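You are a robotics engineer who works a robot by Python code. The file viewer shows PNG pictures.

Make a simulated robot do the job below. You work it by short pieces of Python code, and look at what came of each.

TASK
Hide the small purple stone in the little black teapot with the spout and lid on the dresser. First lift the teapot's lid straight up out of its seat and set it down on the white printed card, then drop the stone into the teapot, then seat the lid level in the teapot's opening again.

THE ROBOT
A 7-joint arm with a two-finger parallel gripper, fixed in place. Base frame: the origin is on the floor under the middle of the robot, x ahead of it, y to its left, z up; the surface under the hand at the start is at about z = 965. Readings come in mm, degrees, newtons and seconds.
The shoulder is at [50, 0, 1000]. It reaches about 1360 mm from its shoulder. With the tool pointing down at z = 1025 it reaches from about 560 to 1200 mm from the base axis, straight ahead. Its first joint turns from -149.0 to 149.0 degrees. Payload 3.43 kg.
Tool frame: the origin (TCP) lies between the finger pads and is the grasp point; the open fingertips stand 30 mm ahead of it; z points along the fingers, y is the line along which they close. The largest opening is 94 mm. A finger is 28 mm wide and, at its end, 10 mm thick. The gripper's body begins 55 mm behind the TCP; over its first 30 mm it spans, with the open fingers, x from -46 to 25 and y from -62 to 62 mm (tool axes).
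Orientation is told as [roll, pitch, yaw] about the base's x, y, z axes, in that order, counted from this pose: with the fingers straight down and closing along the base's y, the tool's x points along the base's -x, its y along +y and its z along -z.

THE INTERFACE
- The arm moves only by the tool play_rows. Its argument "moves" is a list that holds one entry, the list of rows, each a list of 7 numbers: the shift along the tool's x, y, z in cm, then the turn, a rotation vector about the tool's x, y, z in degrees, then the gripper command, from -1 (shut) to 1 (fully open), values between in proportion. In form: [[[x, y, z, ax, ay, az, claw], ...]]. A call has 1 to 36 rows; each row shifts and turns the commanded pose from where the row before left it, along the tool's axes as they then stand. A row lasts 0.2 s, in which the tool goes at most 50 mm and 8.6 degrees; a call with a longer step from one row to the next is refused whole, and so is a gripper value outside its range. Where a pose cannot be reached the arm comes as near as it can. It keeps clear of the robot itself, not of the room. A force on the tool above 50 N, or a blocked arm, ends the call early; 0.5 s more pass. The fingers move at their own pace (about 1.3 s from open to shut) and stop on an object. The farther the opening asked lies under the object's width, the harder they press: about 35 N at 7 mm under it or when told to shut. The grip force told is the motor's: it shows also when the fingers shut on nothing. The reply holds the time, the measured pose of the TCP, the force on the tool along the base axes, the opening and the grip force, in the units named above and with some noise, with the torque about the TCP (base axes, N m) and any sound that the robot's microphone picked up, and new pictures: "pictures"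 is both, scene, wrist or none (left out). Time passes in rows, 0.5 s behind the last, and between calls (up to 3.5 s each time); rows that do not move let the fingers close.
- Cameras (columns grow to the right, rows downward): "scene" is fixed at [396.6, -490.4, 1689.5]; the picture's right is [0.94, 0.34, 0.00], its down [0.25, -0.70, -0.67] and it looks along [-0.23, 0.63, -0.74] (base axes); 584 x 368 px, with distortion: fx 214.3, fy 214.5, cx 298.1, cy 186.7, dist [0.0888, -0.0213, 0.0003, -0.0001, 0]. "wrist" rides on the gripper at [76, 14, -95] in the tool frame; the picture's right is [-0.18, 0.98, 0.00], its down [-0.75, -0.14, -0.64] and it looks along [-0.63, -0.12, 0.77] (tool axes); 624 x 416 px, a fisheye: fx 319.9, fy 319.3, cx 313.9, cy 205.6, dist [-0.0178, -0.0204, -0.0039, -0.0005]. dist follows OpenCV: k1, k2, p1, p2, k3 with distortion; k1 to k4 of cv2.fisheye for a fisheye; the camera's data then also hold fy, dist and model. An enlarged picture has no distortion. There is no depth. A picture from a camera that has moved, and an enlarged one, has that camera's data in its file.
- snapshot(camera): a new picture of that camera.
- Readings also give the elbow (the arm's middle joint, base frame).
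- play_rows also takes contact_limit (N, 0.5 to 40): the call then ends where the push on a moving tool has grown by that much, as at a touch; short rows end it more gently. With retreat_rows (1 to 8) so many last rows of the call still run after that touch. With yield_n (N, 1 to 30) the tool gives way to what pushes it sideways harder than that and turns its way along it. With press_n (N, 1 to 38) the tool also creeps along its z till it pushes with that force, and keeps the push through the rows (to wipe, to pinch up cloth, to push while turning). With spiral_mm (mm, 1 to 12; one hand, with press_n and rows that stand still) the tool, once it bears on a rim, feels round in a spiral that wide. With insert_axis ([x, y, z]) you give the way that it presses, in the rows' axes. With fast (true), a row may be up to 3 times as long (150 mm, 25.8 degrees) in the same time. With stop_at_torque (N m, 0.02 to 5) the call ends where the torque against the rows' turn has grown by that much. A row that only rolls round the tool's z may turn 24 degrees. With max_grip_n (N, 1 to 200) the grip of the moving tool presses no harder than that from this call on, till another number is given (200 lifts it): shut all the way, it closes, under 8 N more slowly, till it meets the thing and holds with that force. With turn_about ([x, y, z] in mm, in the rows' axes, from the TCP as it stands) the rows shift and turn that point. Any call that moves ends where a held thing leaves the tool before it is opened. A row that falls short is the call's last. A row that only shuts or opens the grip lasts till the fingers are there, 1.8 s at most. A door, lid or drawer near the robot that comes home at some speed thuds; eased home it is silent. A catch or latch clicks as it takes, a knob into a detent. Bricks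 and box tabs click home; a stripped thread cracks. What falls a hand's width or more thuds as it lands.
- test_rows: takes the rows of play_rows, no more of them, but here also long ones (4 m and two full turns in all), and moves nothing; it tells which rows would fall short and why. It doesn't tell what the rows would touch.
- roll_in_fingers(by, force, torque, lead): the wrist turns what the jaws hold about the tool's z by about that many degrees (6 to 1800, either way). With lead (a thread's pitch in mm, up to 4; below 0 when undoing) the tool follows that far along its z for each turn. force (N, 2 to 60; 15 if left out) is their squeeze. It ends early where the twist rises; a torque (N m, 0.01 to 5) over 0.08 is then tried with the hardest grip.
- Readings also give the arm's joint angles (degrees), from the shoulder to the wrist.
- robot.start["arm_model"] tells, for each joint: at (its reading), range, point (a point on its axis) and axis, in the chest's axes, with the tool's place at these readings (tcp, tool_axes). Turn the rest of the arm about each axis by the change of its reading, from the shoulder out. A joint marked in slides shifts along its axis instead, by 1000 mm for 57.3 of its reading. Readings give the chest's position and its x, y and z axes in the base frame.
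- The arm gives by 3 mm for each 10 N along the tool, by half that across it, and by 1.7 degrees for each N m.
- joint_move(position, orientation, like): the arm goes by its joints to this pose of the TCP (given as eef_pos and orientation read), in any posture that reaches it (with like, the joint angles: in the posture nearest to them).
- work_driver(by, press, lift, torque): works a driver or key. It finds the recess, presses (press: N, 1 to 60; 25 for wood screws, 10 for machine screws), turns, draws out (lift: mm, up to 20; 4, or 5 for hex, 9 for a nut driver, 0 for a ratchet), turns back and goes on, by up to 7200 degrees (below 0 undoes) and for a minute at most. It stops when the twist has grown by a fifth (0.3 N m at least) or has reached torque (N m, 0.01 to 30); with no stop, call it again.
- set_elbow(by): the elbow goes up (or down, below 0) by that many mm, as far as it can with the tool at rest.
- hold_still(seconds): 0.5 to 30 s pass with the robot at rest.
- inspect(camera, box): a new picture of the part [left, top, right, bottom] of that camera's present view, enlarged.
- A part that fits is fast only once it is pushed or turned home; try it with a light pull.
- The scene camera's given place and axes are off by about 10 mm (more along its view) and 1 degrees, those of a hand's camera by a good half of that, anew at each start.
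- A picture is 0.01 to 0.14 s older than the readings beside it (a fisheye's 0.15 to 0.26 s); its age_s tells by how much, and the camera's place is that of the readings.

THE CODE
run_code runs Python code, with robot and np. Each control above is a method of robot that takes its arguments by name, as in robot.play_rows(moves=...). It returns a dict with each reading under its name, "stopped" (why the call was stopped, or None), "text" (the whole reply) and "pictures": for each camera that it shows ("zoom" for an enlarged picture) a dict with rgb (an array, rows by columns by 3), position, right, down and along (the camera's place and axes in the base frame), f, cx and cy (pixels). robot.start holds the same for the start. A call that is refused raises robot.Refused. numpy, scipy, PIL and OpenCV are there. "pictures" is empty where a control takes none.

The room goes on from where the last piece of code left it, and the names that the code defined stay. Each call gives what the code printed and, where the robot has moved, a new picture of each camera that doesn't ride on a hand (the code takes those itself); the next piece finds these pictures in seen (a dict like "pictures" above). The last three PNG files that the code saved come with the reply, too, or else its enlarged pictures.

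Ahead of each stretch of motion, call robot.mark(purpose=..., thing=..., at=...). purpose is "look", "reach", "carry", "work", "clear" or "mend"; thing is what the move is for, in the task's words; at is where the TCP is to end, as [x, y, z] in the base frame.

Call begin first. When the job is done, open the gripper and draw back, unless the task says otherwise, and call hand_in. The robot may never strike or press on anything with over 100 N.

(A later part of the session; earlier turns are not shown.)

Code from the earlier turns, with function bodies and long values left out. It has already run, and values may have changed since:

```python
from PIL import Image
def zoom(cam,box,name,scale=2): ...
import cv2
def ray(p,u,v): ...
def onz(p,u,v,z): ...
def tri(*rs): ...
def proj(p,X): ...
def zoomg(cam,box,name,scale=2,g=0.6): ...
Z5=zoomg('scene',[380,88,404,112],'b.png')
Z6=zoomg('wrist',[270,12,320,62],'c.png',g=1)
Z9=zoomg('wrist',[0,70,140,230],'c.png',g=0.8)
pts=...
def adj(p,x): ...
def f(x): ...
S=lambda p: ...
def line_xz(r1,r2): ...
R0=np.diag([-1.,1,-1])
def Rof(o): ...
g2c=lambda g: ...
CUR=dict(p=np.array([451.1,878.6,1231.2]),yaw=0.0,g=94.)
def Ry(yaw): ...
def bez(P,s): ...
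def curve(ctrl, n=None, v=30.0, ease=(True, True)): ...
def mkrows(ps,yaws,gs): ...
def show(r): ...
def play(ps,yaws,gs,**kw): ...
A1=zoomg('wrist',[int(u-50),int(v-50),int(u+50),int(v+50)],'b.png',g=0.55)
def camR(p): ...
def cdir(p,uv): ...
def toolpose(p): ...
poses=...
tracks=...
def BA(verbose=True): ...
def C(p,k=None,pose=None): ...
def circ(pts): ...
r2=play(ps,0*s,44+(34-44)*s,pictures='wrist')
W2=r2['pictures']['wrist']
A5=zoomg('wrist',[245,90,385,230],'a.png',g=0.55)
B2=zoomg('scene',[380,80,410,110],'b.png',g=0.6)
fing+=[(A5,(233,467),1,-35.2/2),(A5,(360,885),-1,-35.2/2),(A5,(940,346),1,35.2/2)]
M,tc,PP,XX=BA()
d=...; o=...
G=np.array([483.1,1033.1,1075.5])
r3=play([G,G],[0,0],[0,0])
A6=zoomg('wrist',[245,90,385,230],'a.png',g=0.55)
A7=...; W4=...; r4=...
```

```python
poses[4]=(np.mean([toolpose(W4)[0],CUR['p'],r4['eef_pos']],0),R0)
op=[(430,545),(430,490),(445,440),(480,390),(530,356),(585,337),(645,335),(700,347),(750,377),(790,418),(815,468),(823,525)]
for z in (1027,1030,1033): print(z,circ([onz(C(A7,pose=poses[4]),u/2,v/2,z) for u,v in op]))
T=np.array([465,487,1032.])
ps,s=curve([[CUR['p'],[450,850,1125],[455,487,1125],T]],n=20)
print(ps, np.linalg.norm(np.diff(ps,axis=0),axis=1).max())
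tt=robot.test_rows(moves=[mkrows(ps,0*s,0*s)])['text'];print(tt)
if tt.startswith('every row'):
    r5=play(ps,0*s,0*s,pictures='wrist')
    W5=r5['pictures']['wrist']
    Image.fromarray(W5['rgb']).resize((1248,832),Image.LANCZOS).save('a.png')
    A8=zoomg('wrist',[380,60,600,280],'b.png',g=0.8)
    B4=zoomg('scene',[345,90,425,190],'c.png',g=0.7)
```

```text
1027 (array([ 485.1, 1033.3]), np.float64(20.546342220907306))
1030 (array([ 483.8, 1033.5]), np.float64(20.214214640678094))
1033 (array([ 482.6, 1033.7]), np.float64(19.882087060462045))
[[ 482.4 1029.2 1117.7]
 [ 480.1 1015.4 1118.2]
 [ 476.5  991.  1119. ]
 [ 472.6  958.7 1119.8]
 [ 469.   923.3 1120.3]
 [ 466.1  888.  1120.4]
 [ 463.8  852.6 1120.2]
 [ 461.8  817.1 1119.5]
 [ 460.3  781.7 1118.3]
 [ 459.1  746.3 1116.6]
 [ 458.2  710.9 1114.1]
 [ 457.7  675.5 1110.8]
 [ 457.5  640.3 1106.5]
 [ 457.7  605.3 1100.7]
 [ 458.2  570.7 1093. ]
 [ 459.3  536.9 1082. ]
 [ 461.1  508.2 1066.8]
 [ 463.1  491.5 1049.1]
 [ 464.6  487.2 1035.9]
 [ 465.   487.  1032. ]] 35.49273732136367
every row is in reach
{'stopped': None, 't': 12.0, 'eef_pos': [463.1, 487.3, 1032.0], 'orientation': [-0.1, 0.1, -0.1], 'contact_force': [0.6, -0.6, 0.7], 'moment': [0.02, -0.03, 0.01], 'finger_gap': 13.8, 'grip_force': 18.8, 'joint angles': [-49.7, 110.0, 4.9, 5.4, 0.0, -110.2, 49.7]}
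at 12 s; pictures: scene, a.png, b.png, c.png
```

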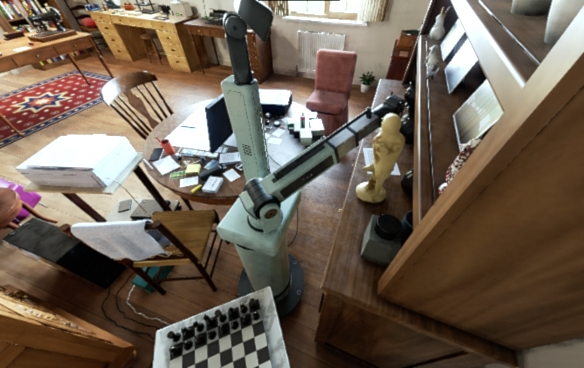

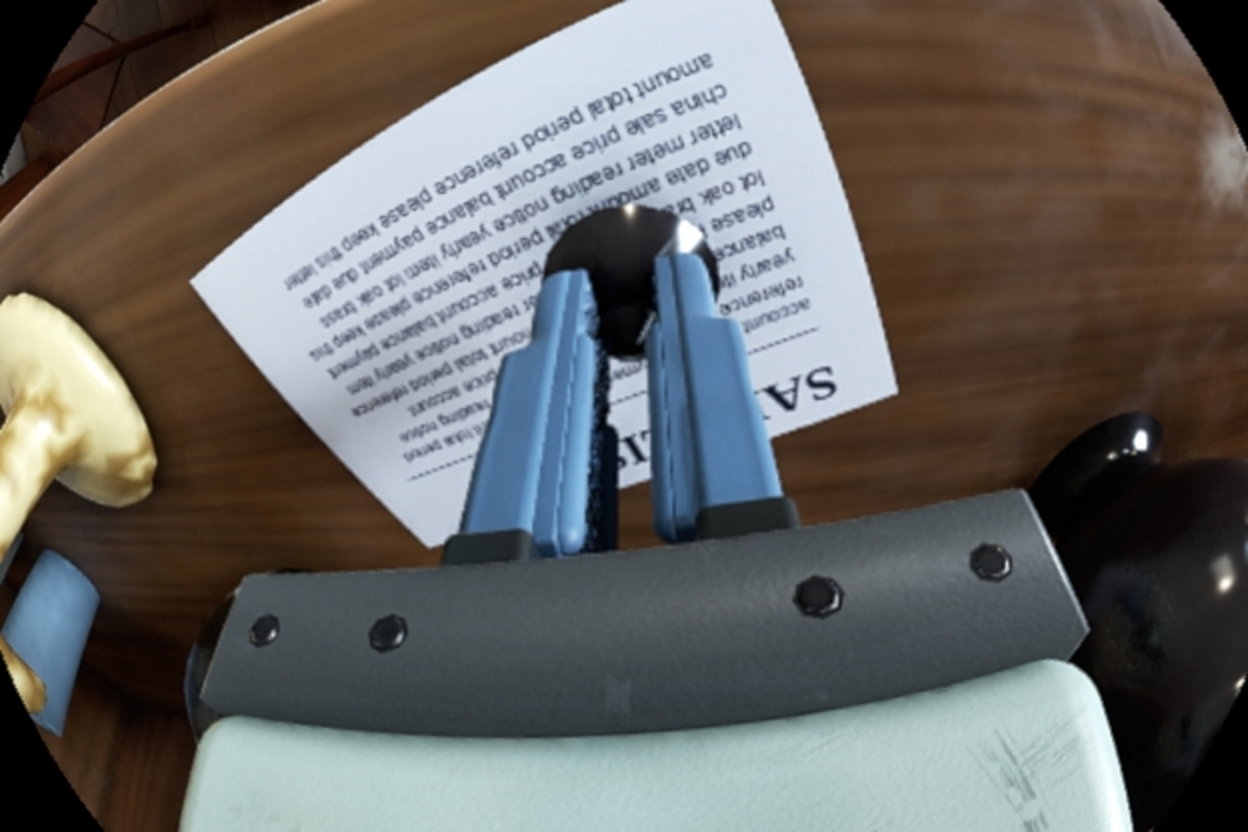

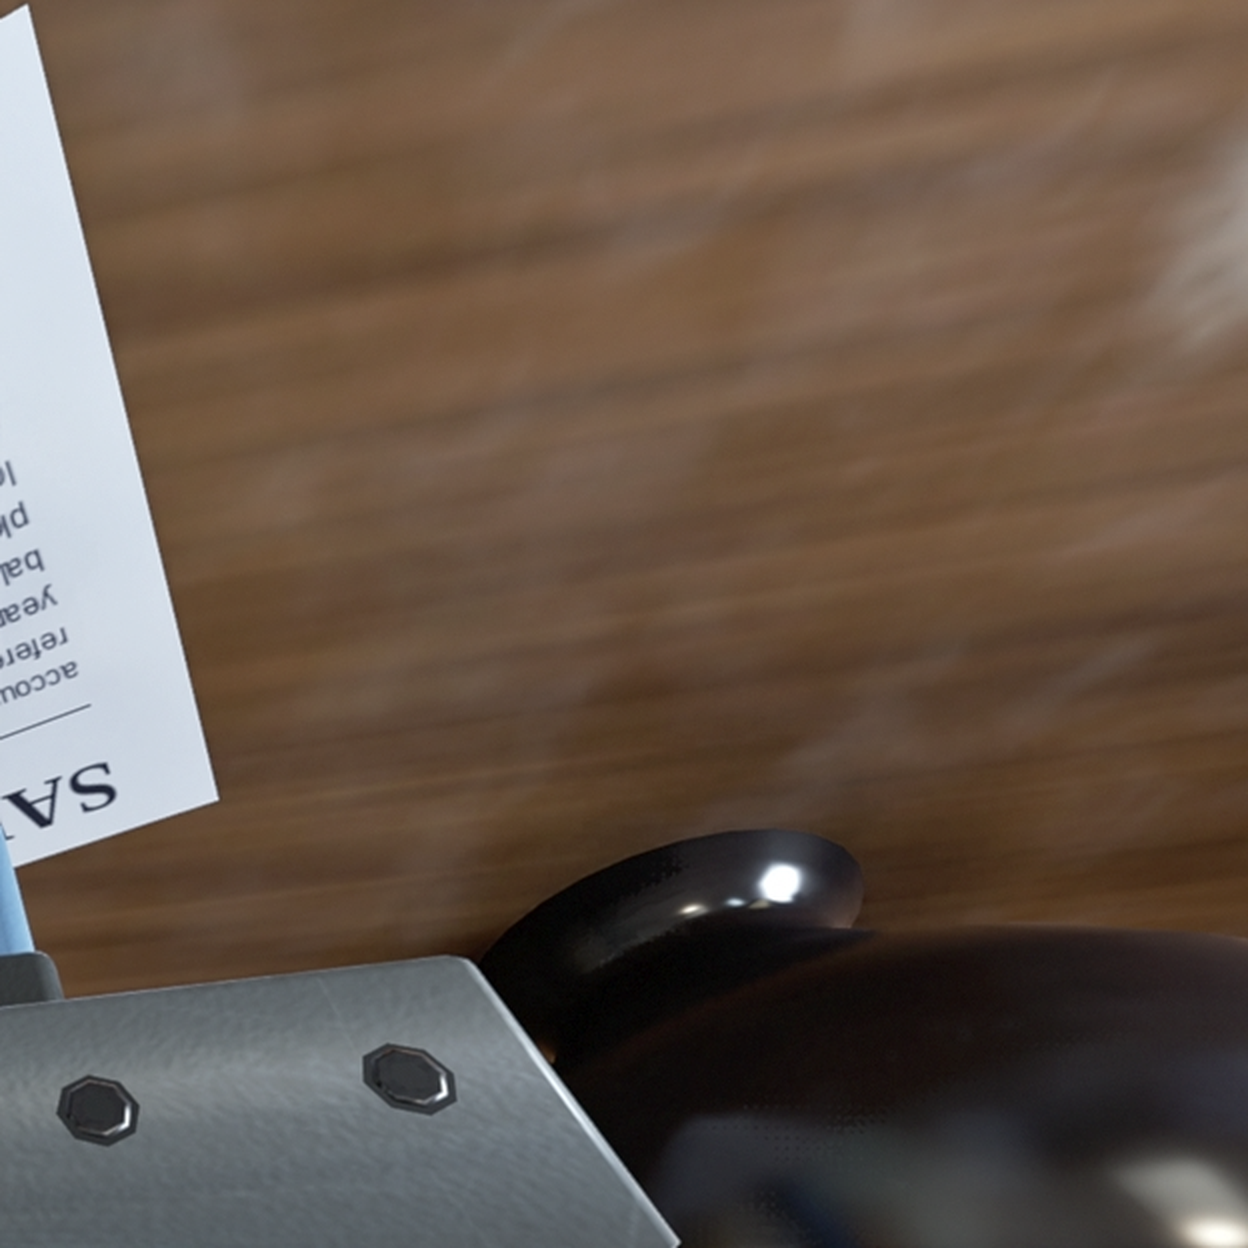

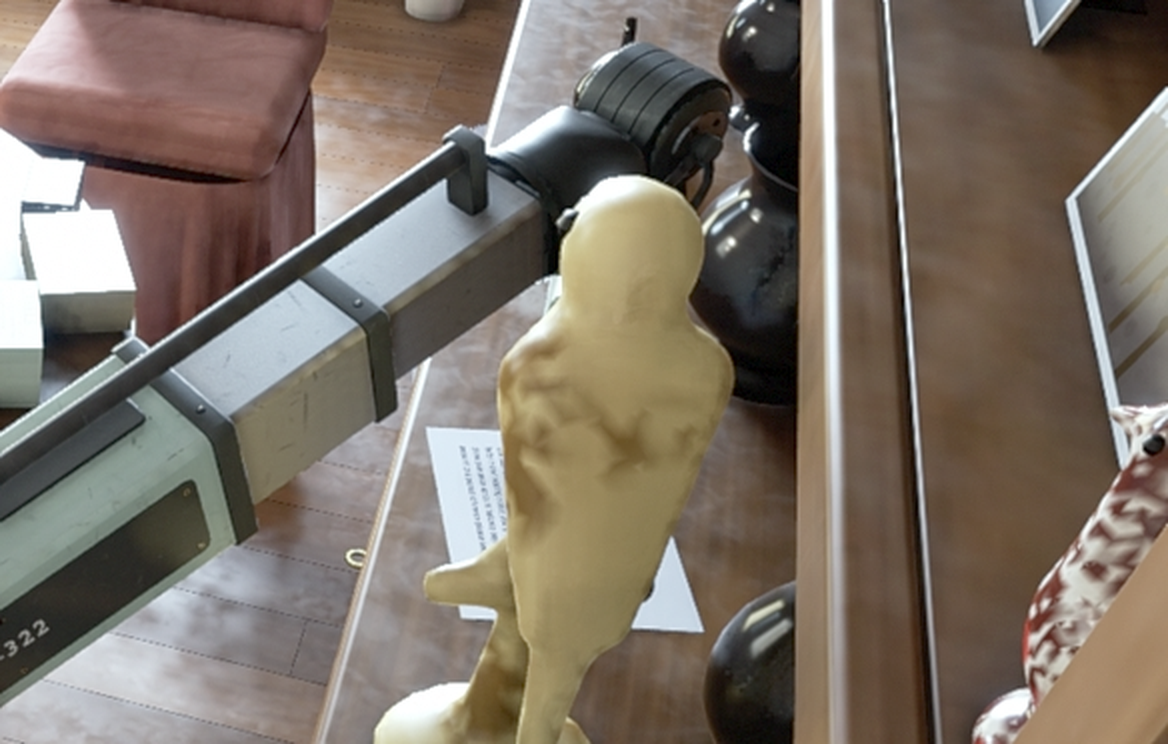

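```python
print(toolpose(W5)[0])
poses[5]=(np.mean([toolpose(W5)[0],CUR['p'],r5['eef_pos']],0),R0)
tracks['c3'].append((5,A8,(218,800)))
tracks['rule'].append((5,A8,(91,705)))
tracks['c0']=[(0,Z9,(586,886)),(5,A8,(27,4))]
tracks['c1']=[(0,Z9,(412,1024)),(5,W5,(190,281))]
tracks['c2'].append((5,W5,(429,549)))
M,tc,PP,XX=BA()
A9=zoomg('wrist',[245,90,385,230],'a.png',g=0.55)
```

```text
[ 464.   487.6 1032.3]
cost 7.657321862780347 mount [-0.04, 0.12, -0.15, -1.12, -0.82, -0.29, -0.25, 0.79, 0.0] [0.11, 0.24, 0.09, 0.68, 0.33, 0.93, 0.12, 0.2, 0.5]
0 [ 451.6  879.  1230.2]
1 [ 471.2 1027.8 1138.6]
2 [ 483.2 1033.1 1076.8]
4 [ 483.1 1033.7 1117.3]
5 [ 464.   487.1 1032.2]
knob [ 482.9 1033.4 1058.7] [0.9 0.4 1.4]
c3 [533.5 569.6 961.8] [0.9 0.6 1.2]
c2 [585.8 375.  962.1] [1.3 1.1 1.6]
rule [501.9 540.3 962.2] [0.9 0.6 1.2]
s1 [419.4 867.6 976.2] [0.8 0.6 1.4]
s2 [431.4 875.  975.8] [0.8 0.6 1.4]
s3 [441.5 869.2 976.9] [0.8 0.6 1.4]
s4 [438.7 854.3 976.1] [0.8 0.7 1.4]
s5 [430.3 846.3 976.5] [0.8 0.7 1.4]
l1 [ 465.5 1020.9 1028. ] [1.4 0.6 3.4]
l2 [ 471.9 1052.5 1028.9] [2.  0.5 4.5]
l3 [ 464.7 1046.2 1031.1] [2.  0.4 5. ]
c0 [387.5 530.5 961.2] [0.8 0.6 1.3]
c1 [439.7 335.6 960.9] [1.2 2.6 2.8]
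at 12 s; pictures: a.png
```

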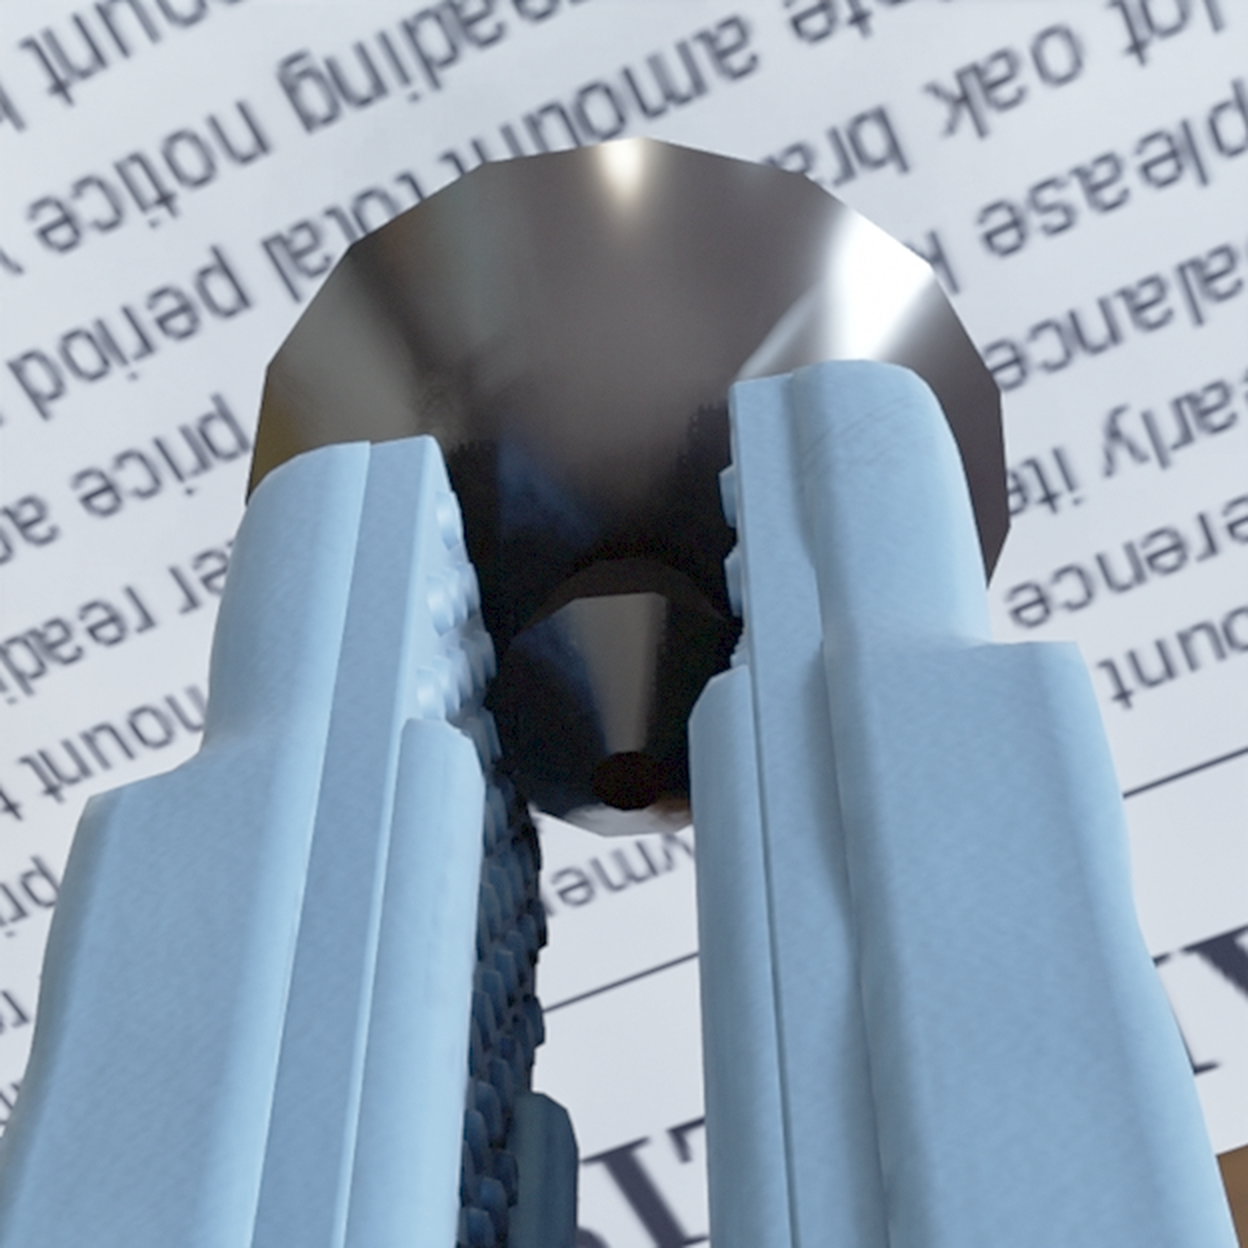

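```python
zs=[1028,1023.5,1019.5,1016.5,1014.5]+list(np.arange(1013,1001,-1.2))
ps=[np.array([465,487,z]) for z in zs]
r6=play(ps,[0]*len(ps),[0]*len(ps),contact_limit=3,pictures='wrist')
print(r6['text'])
A10=zoomg('wrist',[245,90,385,230],'a.png',g=0.55);print(toolpose(A10)[0])
```

```text
{'stopped': "stopped in row 8: the force on the tool changed by as much as was asked; the commanded pose now lies on the row's line, as far along as the tool got", 't': 14.0, 'eef_pos': [464.3, 488.3, 1012.7], 'orientation': [-0.1, 0.1, -0.1], 'contact_force': [-0.6, 0.5, 0.0], 'moment': [-0.02, -0.03, -0.01], 'finger_gap': 13.8, 'grip_force': 18.9, 'joint angles': [-49.7, 108.5, 4.8, 5.3, 0.0, -108.6, 49.7]}
t: 14.0
eef_pos: [464.3, 488.3, 1012.7]
orientation: [-0.1, 0.1, -0.1]
contact_force: [-0.6, 0.5, 0.0]
moment: [-0.02, -0.03, -0.01]
finger_gap: 13.8
grip_force: 18.9
joint angles: [-49.7, 108.5, 4.8, 5.3, 0.0, -108.6, 49.7]
elbow: [402.3, 415.5, 1181.9]
joints allow a turn about the tool's z of: [120.0, -220.0]
chest position: [-0.8, -0.1, 1000.0]
chest axes: [[1.0, 0.0, 0.0], [0.0, 1.0, 0.0], [0.0, 0.0, 1.0]]
stopped in row 8: the force on the tool changed by as much as was asked; the commanded pose now lies on the row's line, as far along as the tool got
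[ 464.4  488.6 1013.7]
at 14 s; pictures: scene, a.png
```

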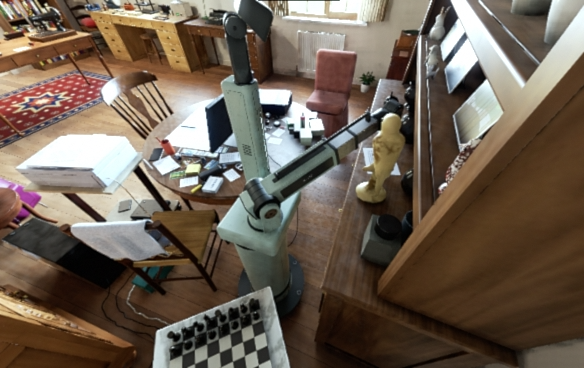

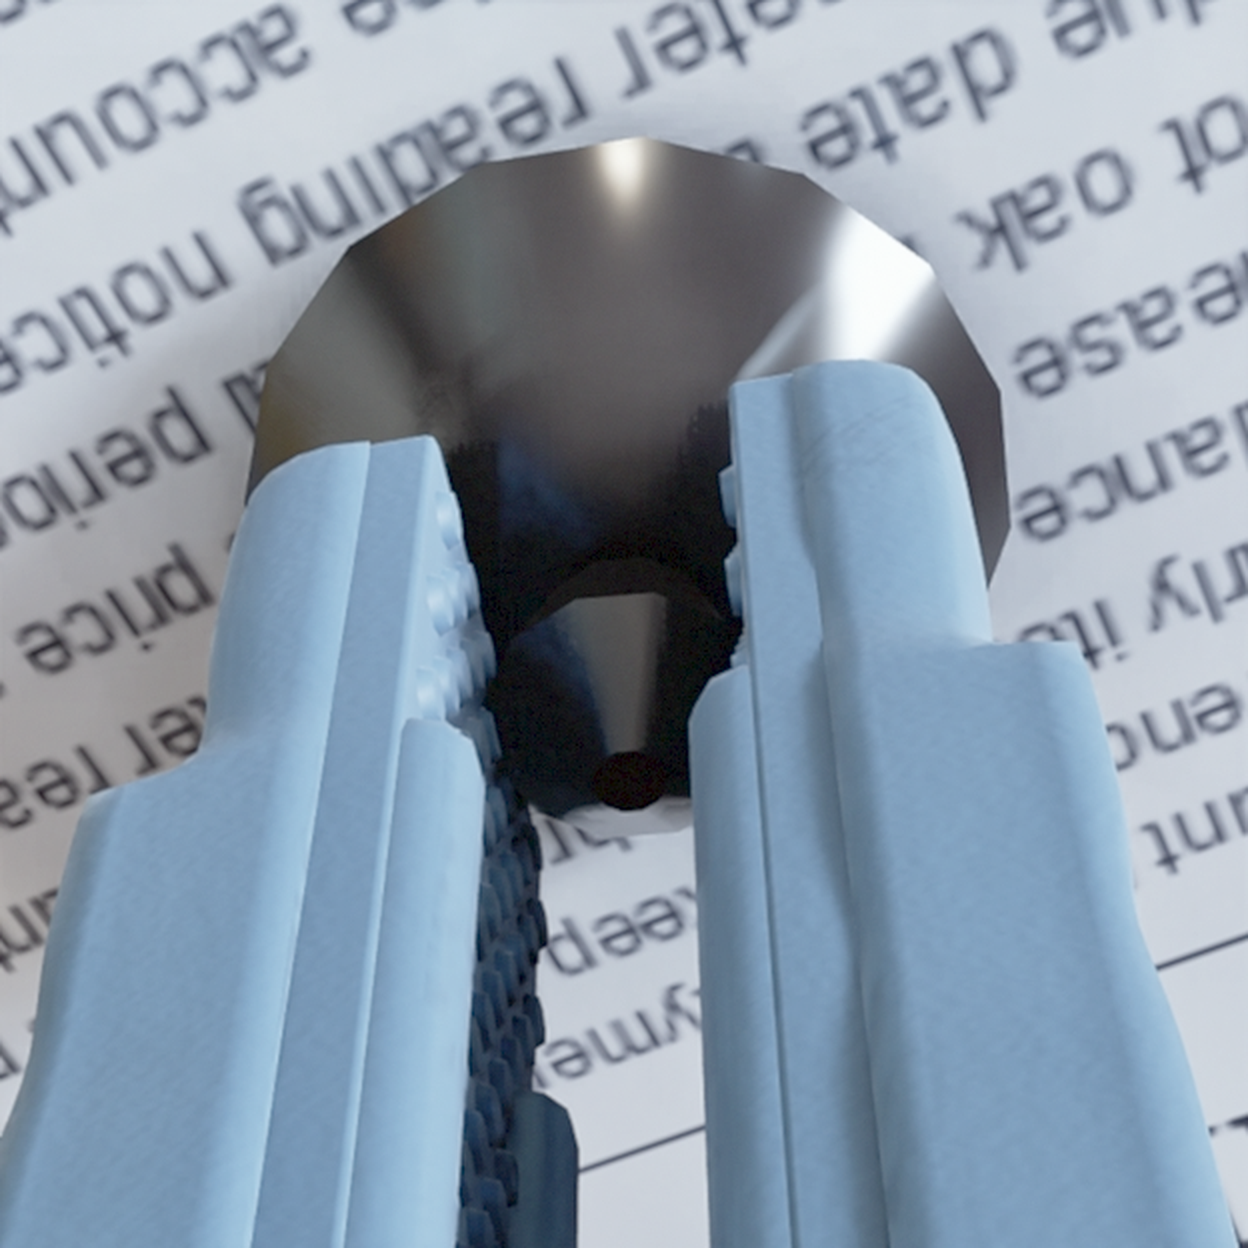

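```python
CUR['p']=np.array([465,487,1013.]); LP=CUR['p'].copy()
so=np.array([onz(C(Z6,0),p[0]/2,p[1]/2,971)[:2] for p in pts])
print(so)
(cx,cy),rr=cv2.minEnclosingCircle(so.astype(np.float32));print('circle',cx,cy,rr)
m=cv2.moments(so.astype(np.float32));print('centroid',m['m10']/m['m00'],m['m01']/m['m00'])
for i in range(len(so)):
    e=so[(i+1)%len(so)]-so[i]
    if np.linalg.norm(e)>6: print(i,round(np.linalg.norm(e),1),round((np.degrees(np.arctan2(e[1],e[0]))+90)%180-90,1))
for yaw in range(-90,91,10):
    n=Ry(yaw)[:2,1];a=so@n;print(yaw,round(a.max()-a.min(),1),end='; ')
```

```text
[[419.3 850.7]
 [428.  843.5]
 [431.  842.5]
 [433.7 843.7]
 [442.2 852.6]
 [445.4 867. ]
 [445.2 870.1]
 [443.2 872.7]
 [434.1 877.8]
 [430.1 878.7]
 [426.9 877.7]
 [418.3 872.3]
 [416.2 869.7]
 [415.9 866.3]]
circle 430.51947021484375 860.6377563476562 18.102018356323242
centroid 430.5701490332989 861.6726662405378
0 11.3 -39.6
3 12.3 46.1
4 14.8 77.6
7 10.4 -29.3
10 10.2 32.5
13 16.0 -77.5
-90 29.6; -80 29.6; -70 31.0; -60 32.1; -50 32.4; -40 32.2; -30 32.9; -20 34.4; -10 35.5; 0 36.2; 10 35.8; 20 34.5; 30 32.9; 40 31.8; 50 31.0; 60 31.1; 70 30.3; 80 29.3; 90 29.6;
at 14 s; pictures: none, as the robot has not moved
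```

```python
robot.mark(purpose='clear',thing="teapot's lid",at=[465,487,1035])
r7=play([LP],[0],[32])
if r7['finger_gap']>24:
    A11=zoomg('wrist',[245,90,385,230],'c.png',g=0.55)
    robot.mark(purpose='reach',thing="small purple stone",at=[430.5,860.8,995])
    T=np.array([430.6,860.8,1030.])
    U=LP+[0,0,18]
    ps,s=curve([[LP,U],[U,U+[0,0,65],[430.6,860.8,1120],T]],n=17)
    w=np.clip((s-0.1)/0.8,0,1);w=w*w*(3-2*w)
    print(ps[:5])
    tt=robot.test_rows(moves=[mkrows(ps,-33*w,32+20*w)])['text'];print(tt)
    if tt.startswith('every row'):
        r8=play(ps,-33*w,32+20*w,pictures='wrist')
        W8=r8['pictures']['wrist']
        Image.fromarray(W8['rgb']).resize((1248,832),Image.LANCZOS).save('a.png')
        A12=zoomg('wrist',[245,50,385,190],'b.png',g=0.8)
        print(toolpose(A12)[0])
```

```text
{'stopped': None, 't': 14.8, 'eef_pos': [464.3, 488.3, 1012.7], 'orientation': [-0.1, 0.1, -0.1], 'contact_force': [0.5, 0.3, 0.0], 'moment': [-0.02, 0.0, 0.01], 'finger_gap': 31.8, 'grip_force': 0.1, 'joint angles': [-49.7, 108.5, 4.8, 5.3, 0.0, -108.6, 49.7]}
[[ 465.   487.  1016.7]
 [ 465.   487.  1029.6]
 [ 464.1  497.2 1049. ]
 [ 461.7  523.4 1063.5]
 [ 458.8  554.5 1073.4]]
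every row is in reach
{'stopped': None, 't': 18.6, 'eef_pos': [432.5, 861.1, 1030.0], 'orientation': [0.1, 0.1, -33.0], 'contact_force': [0.2, -0.3, -0.1], 'moment': [0.02, 0.02, 0.02], 'finger_gap': 50.1, 'grip_force': 0.1, 'joint angles': [-66.1, 103.7, 13.2, 13.7, 0.1, -103.7, 99.1]}
[ 431.7  862.3 1030.2]
at 19 s; pictures: scene, c.png, a.png, b.png
```

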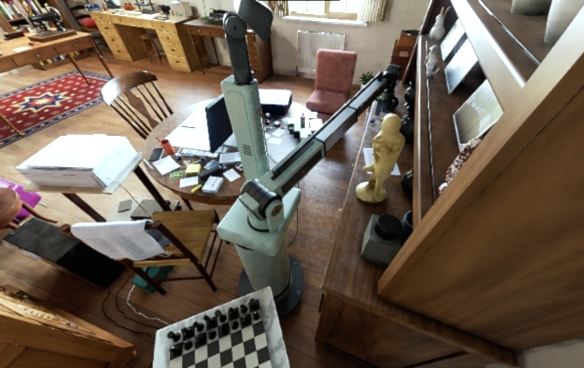

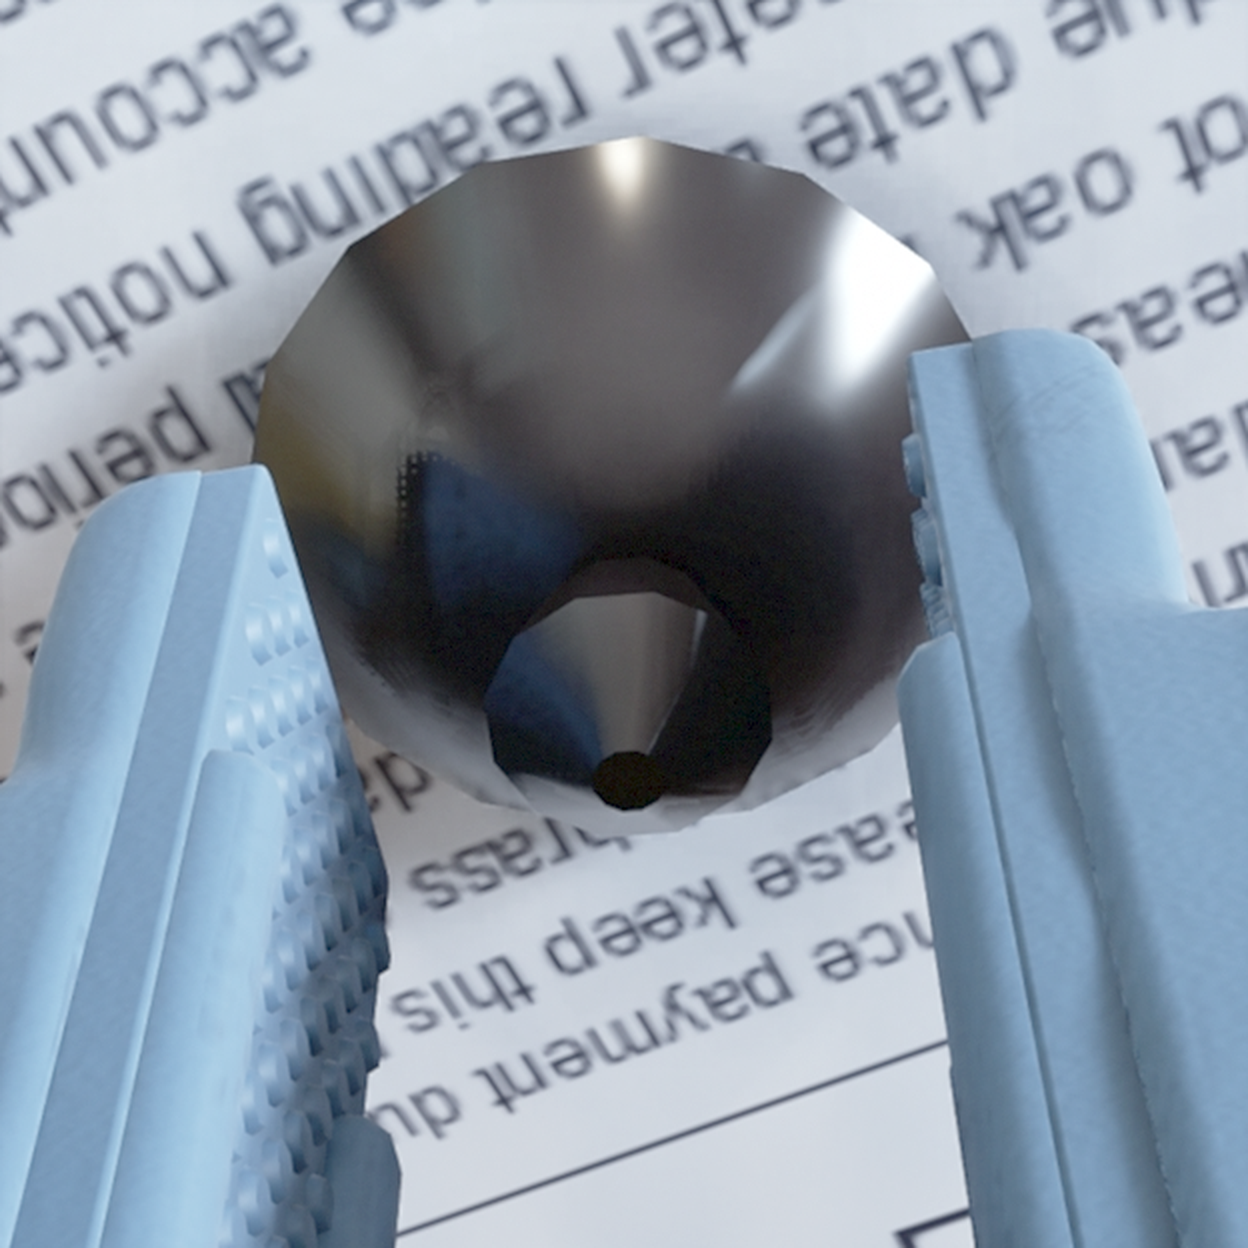

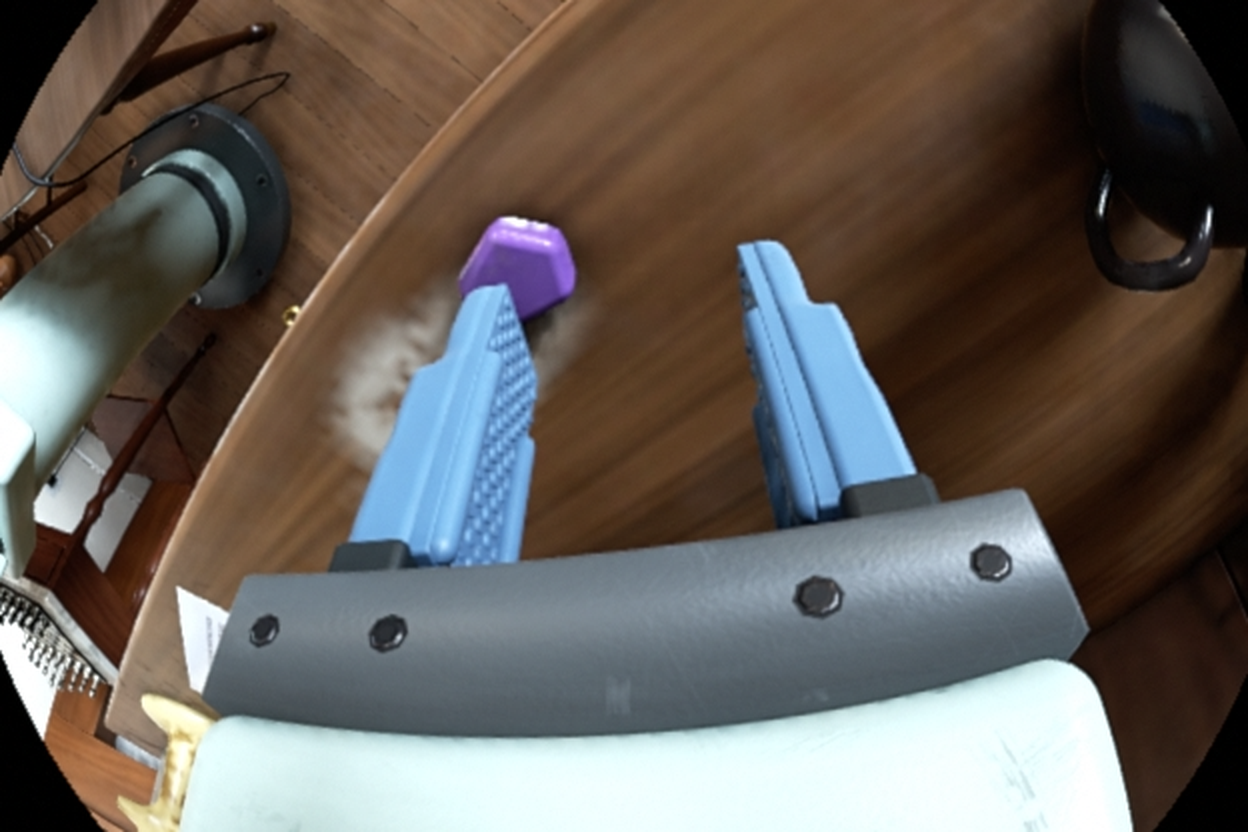

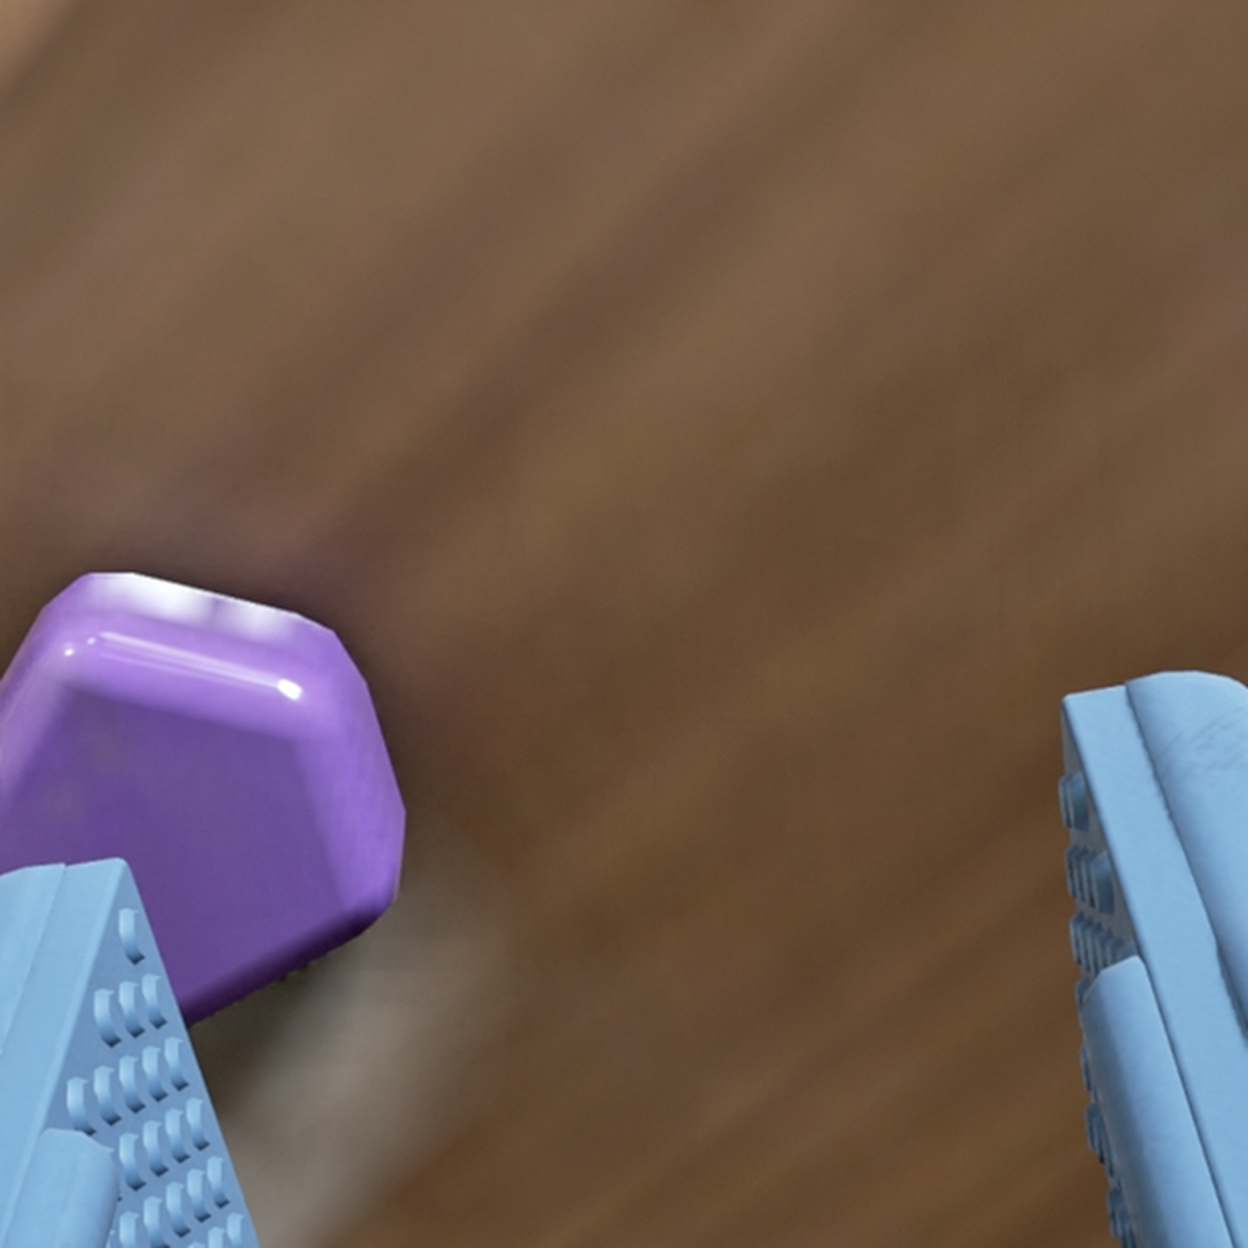

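```python
poses[8]=(np.mean([toolpose(W8)[0],CUR['p'],r8['eef_pos']],0),Ry(-33))
for n,uv in (('s1',(73,692)),('s2',(293,742)),('s3',(343,915))):
    print(n,onz(C(A12,pose=poses[8]),uv[0]/2,uv[1]/2,976.3),XX[n])
A13=zoomg('wrist',[215,90,305,180],'a.png',g=0.8)
B5=zoomg('scene',[368,88,408,128],'b.png',g=0.7)
B6=zoomg('scene',[370,110,386,126],'c.png',g=0.8)
```

```text
s1 [402.2 841.2 976.3] [419.4 867.6 976.2]
s2 [414.  848.8 976.3] [431.4 875.  975.8]
s3 [424.7 841.8 976.3] [441.5 869.2 976.9]
at 19 s; pictures: a.png, b.png, c.png
```

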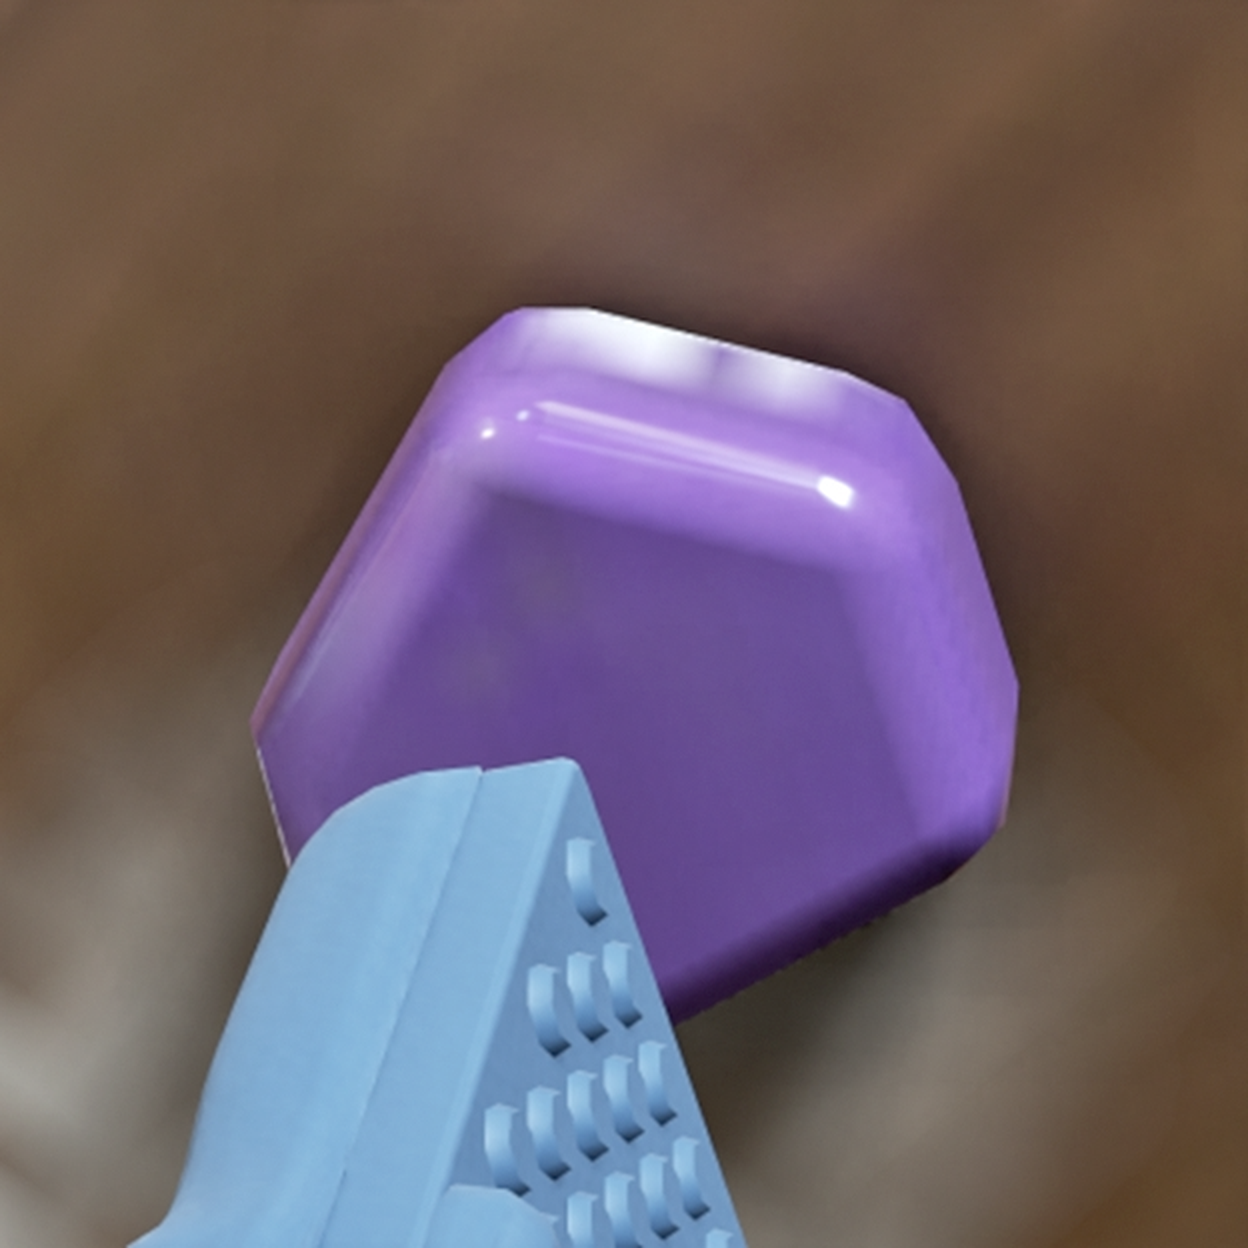

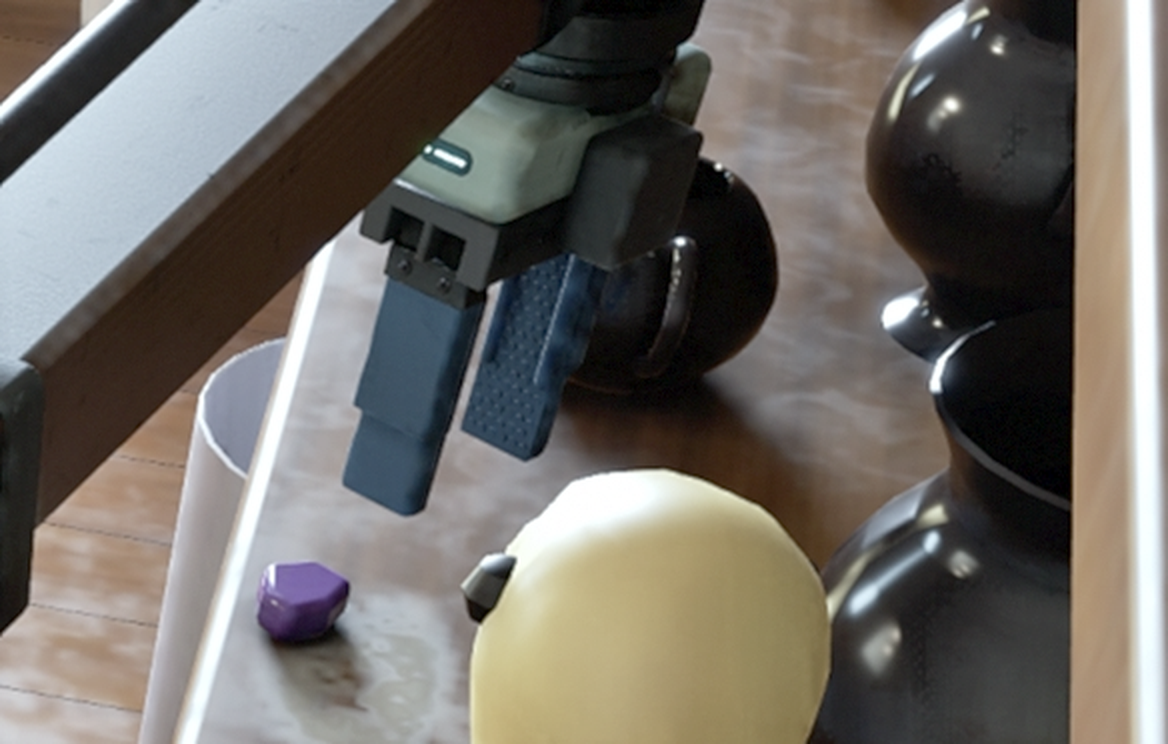

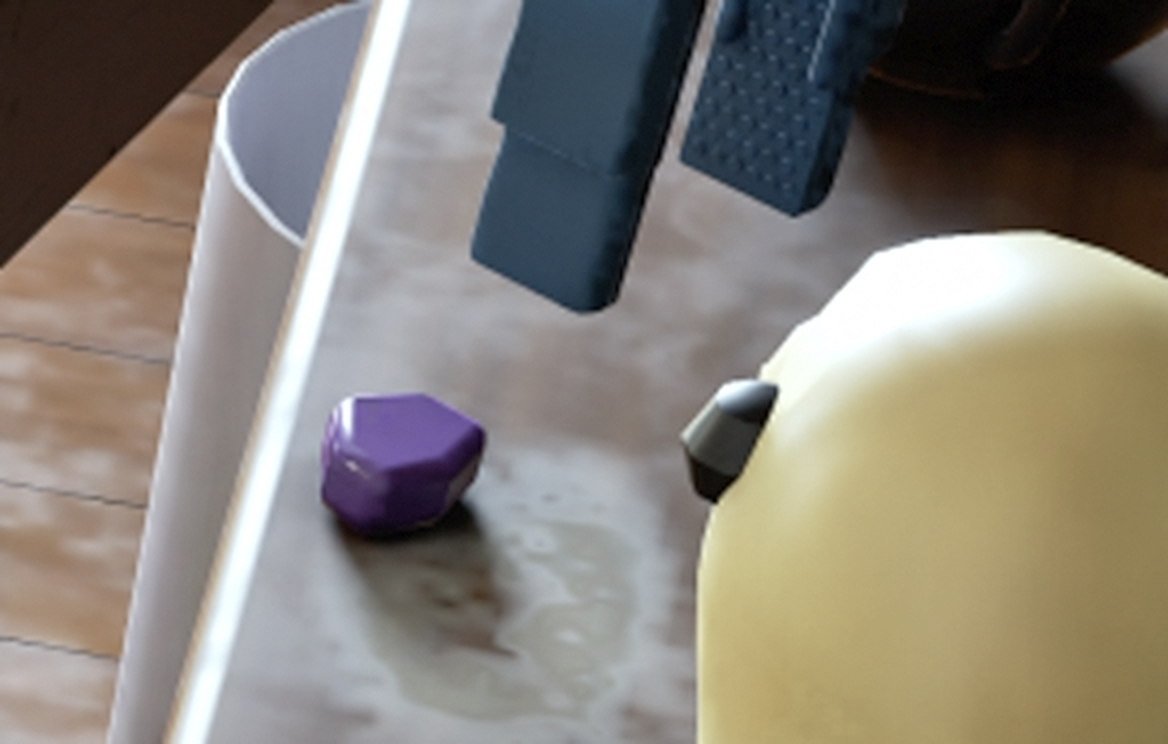

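```python
SG=np.array([412.6,833.8,995.])
robot.mark(purpose='reach',thing="small purple stone",at=SG.tolist())
ps,s=curve([[CUR['p'],SG+[0,0,36],SG+[0,0,36],SG]],n=8)
print(ps)
r9=play(ps,0*s-33,0*s+52,pictures='wrist')
W9=r9['pictures']['wrist']
A14=zoomg('wrist',[235,80,395,240],'a.png',g=0.8)
B7=zoomg('scene',[370,110,386,126],'b.png',g=0.8)
print(toolpose(A14)[0])
def tray(p,uv): return tc,M@cdir(p,uv)
def ontool(p,uv,z):
    o,d=tray(p,uv); return o+d*(z-o[2])/d[2]
```

```text
[[ 429.7  859.5 1030. ]
 [ 426.5  854.7 1030.2]
 [ 420.9  846.3 1030.1]
 [ 414.4  836.4 1025.3]
 [ 412.7  834.  1012.4]
 [ 412.6  833.8 1002.3]
 [ 412.6  833.8  996.6]
 [ 412.6  833.8  995. ]]
{'stopped': None, 't': 20.6, 'eef_pos': [413.1, 832.9, 1007.9], 'orientation': [-0.7, -0.1, -33.0], 'contact_force': [4.7, 3.7, 26.4], 'moment': [-0.58, 0.34, 0.03], 'finger_gap': 52.0, 'grip_force': 0.1, 'joint angles': [-66.4, 102.8, 12.3, 12.8, 0.1, -103.6, 99.4]}
[ 416.   835.6 1008.2]
at 21 s; pictures: scene, a.png, b.png
```

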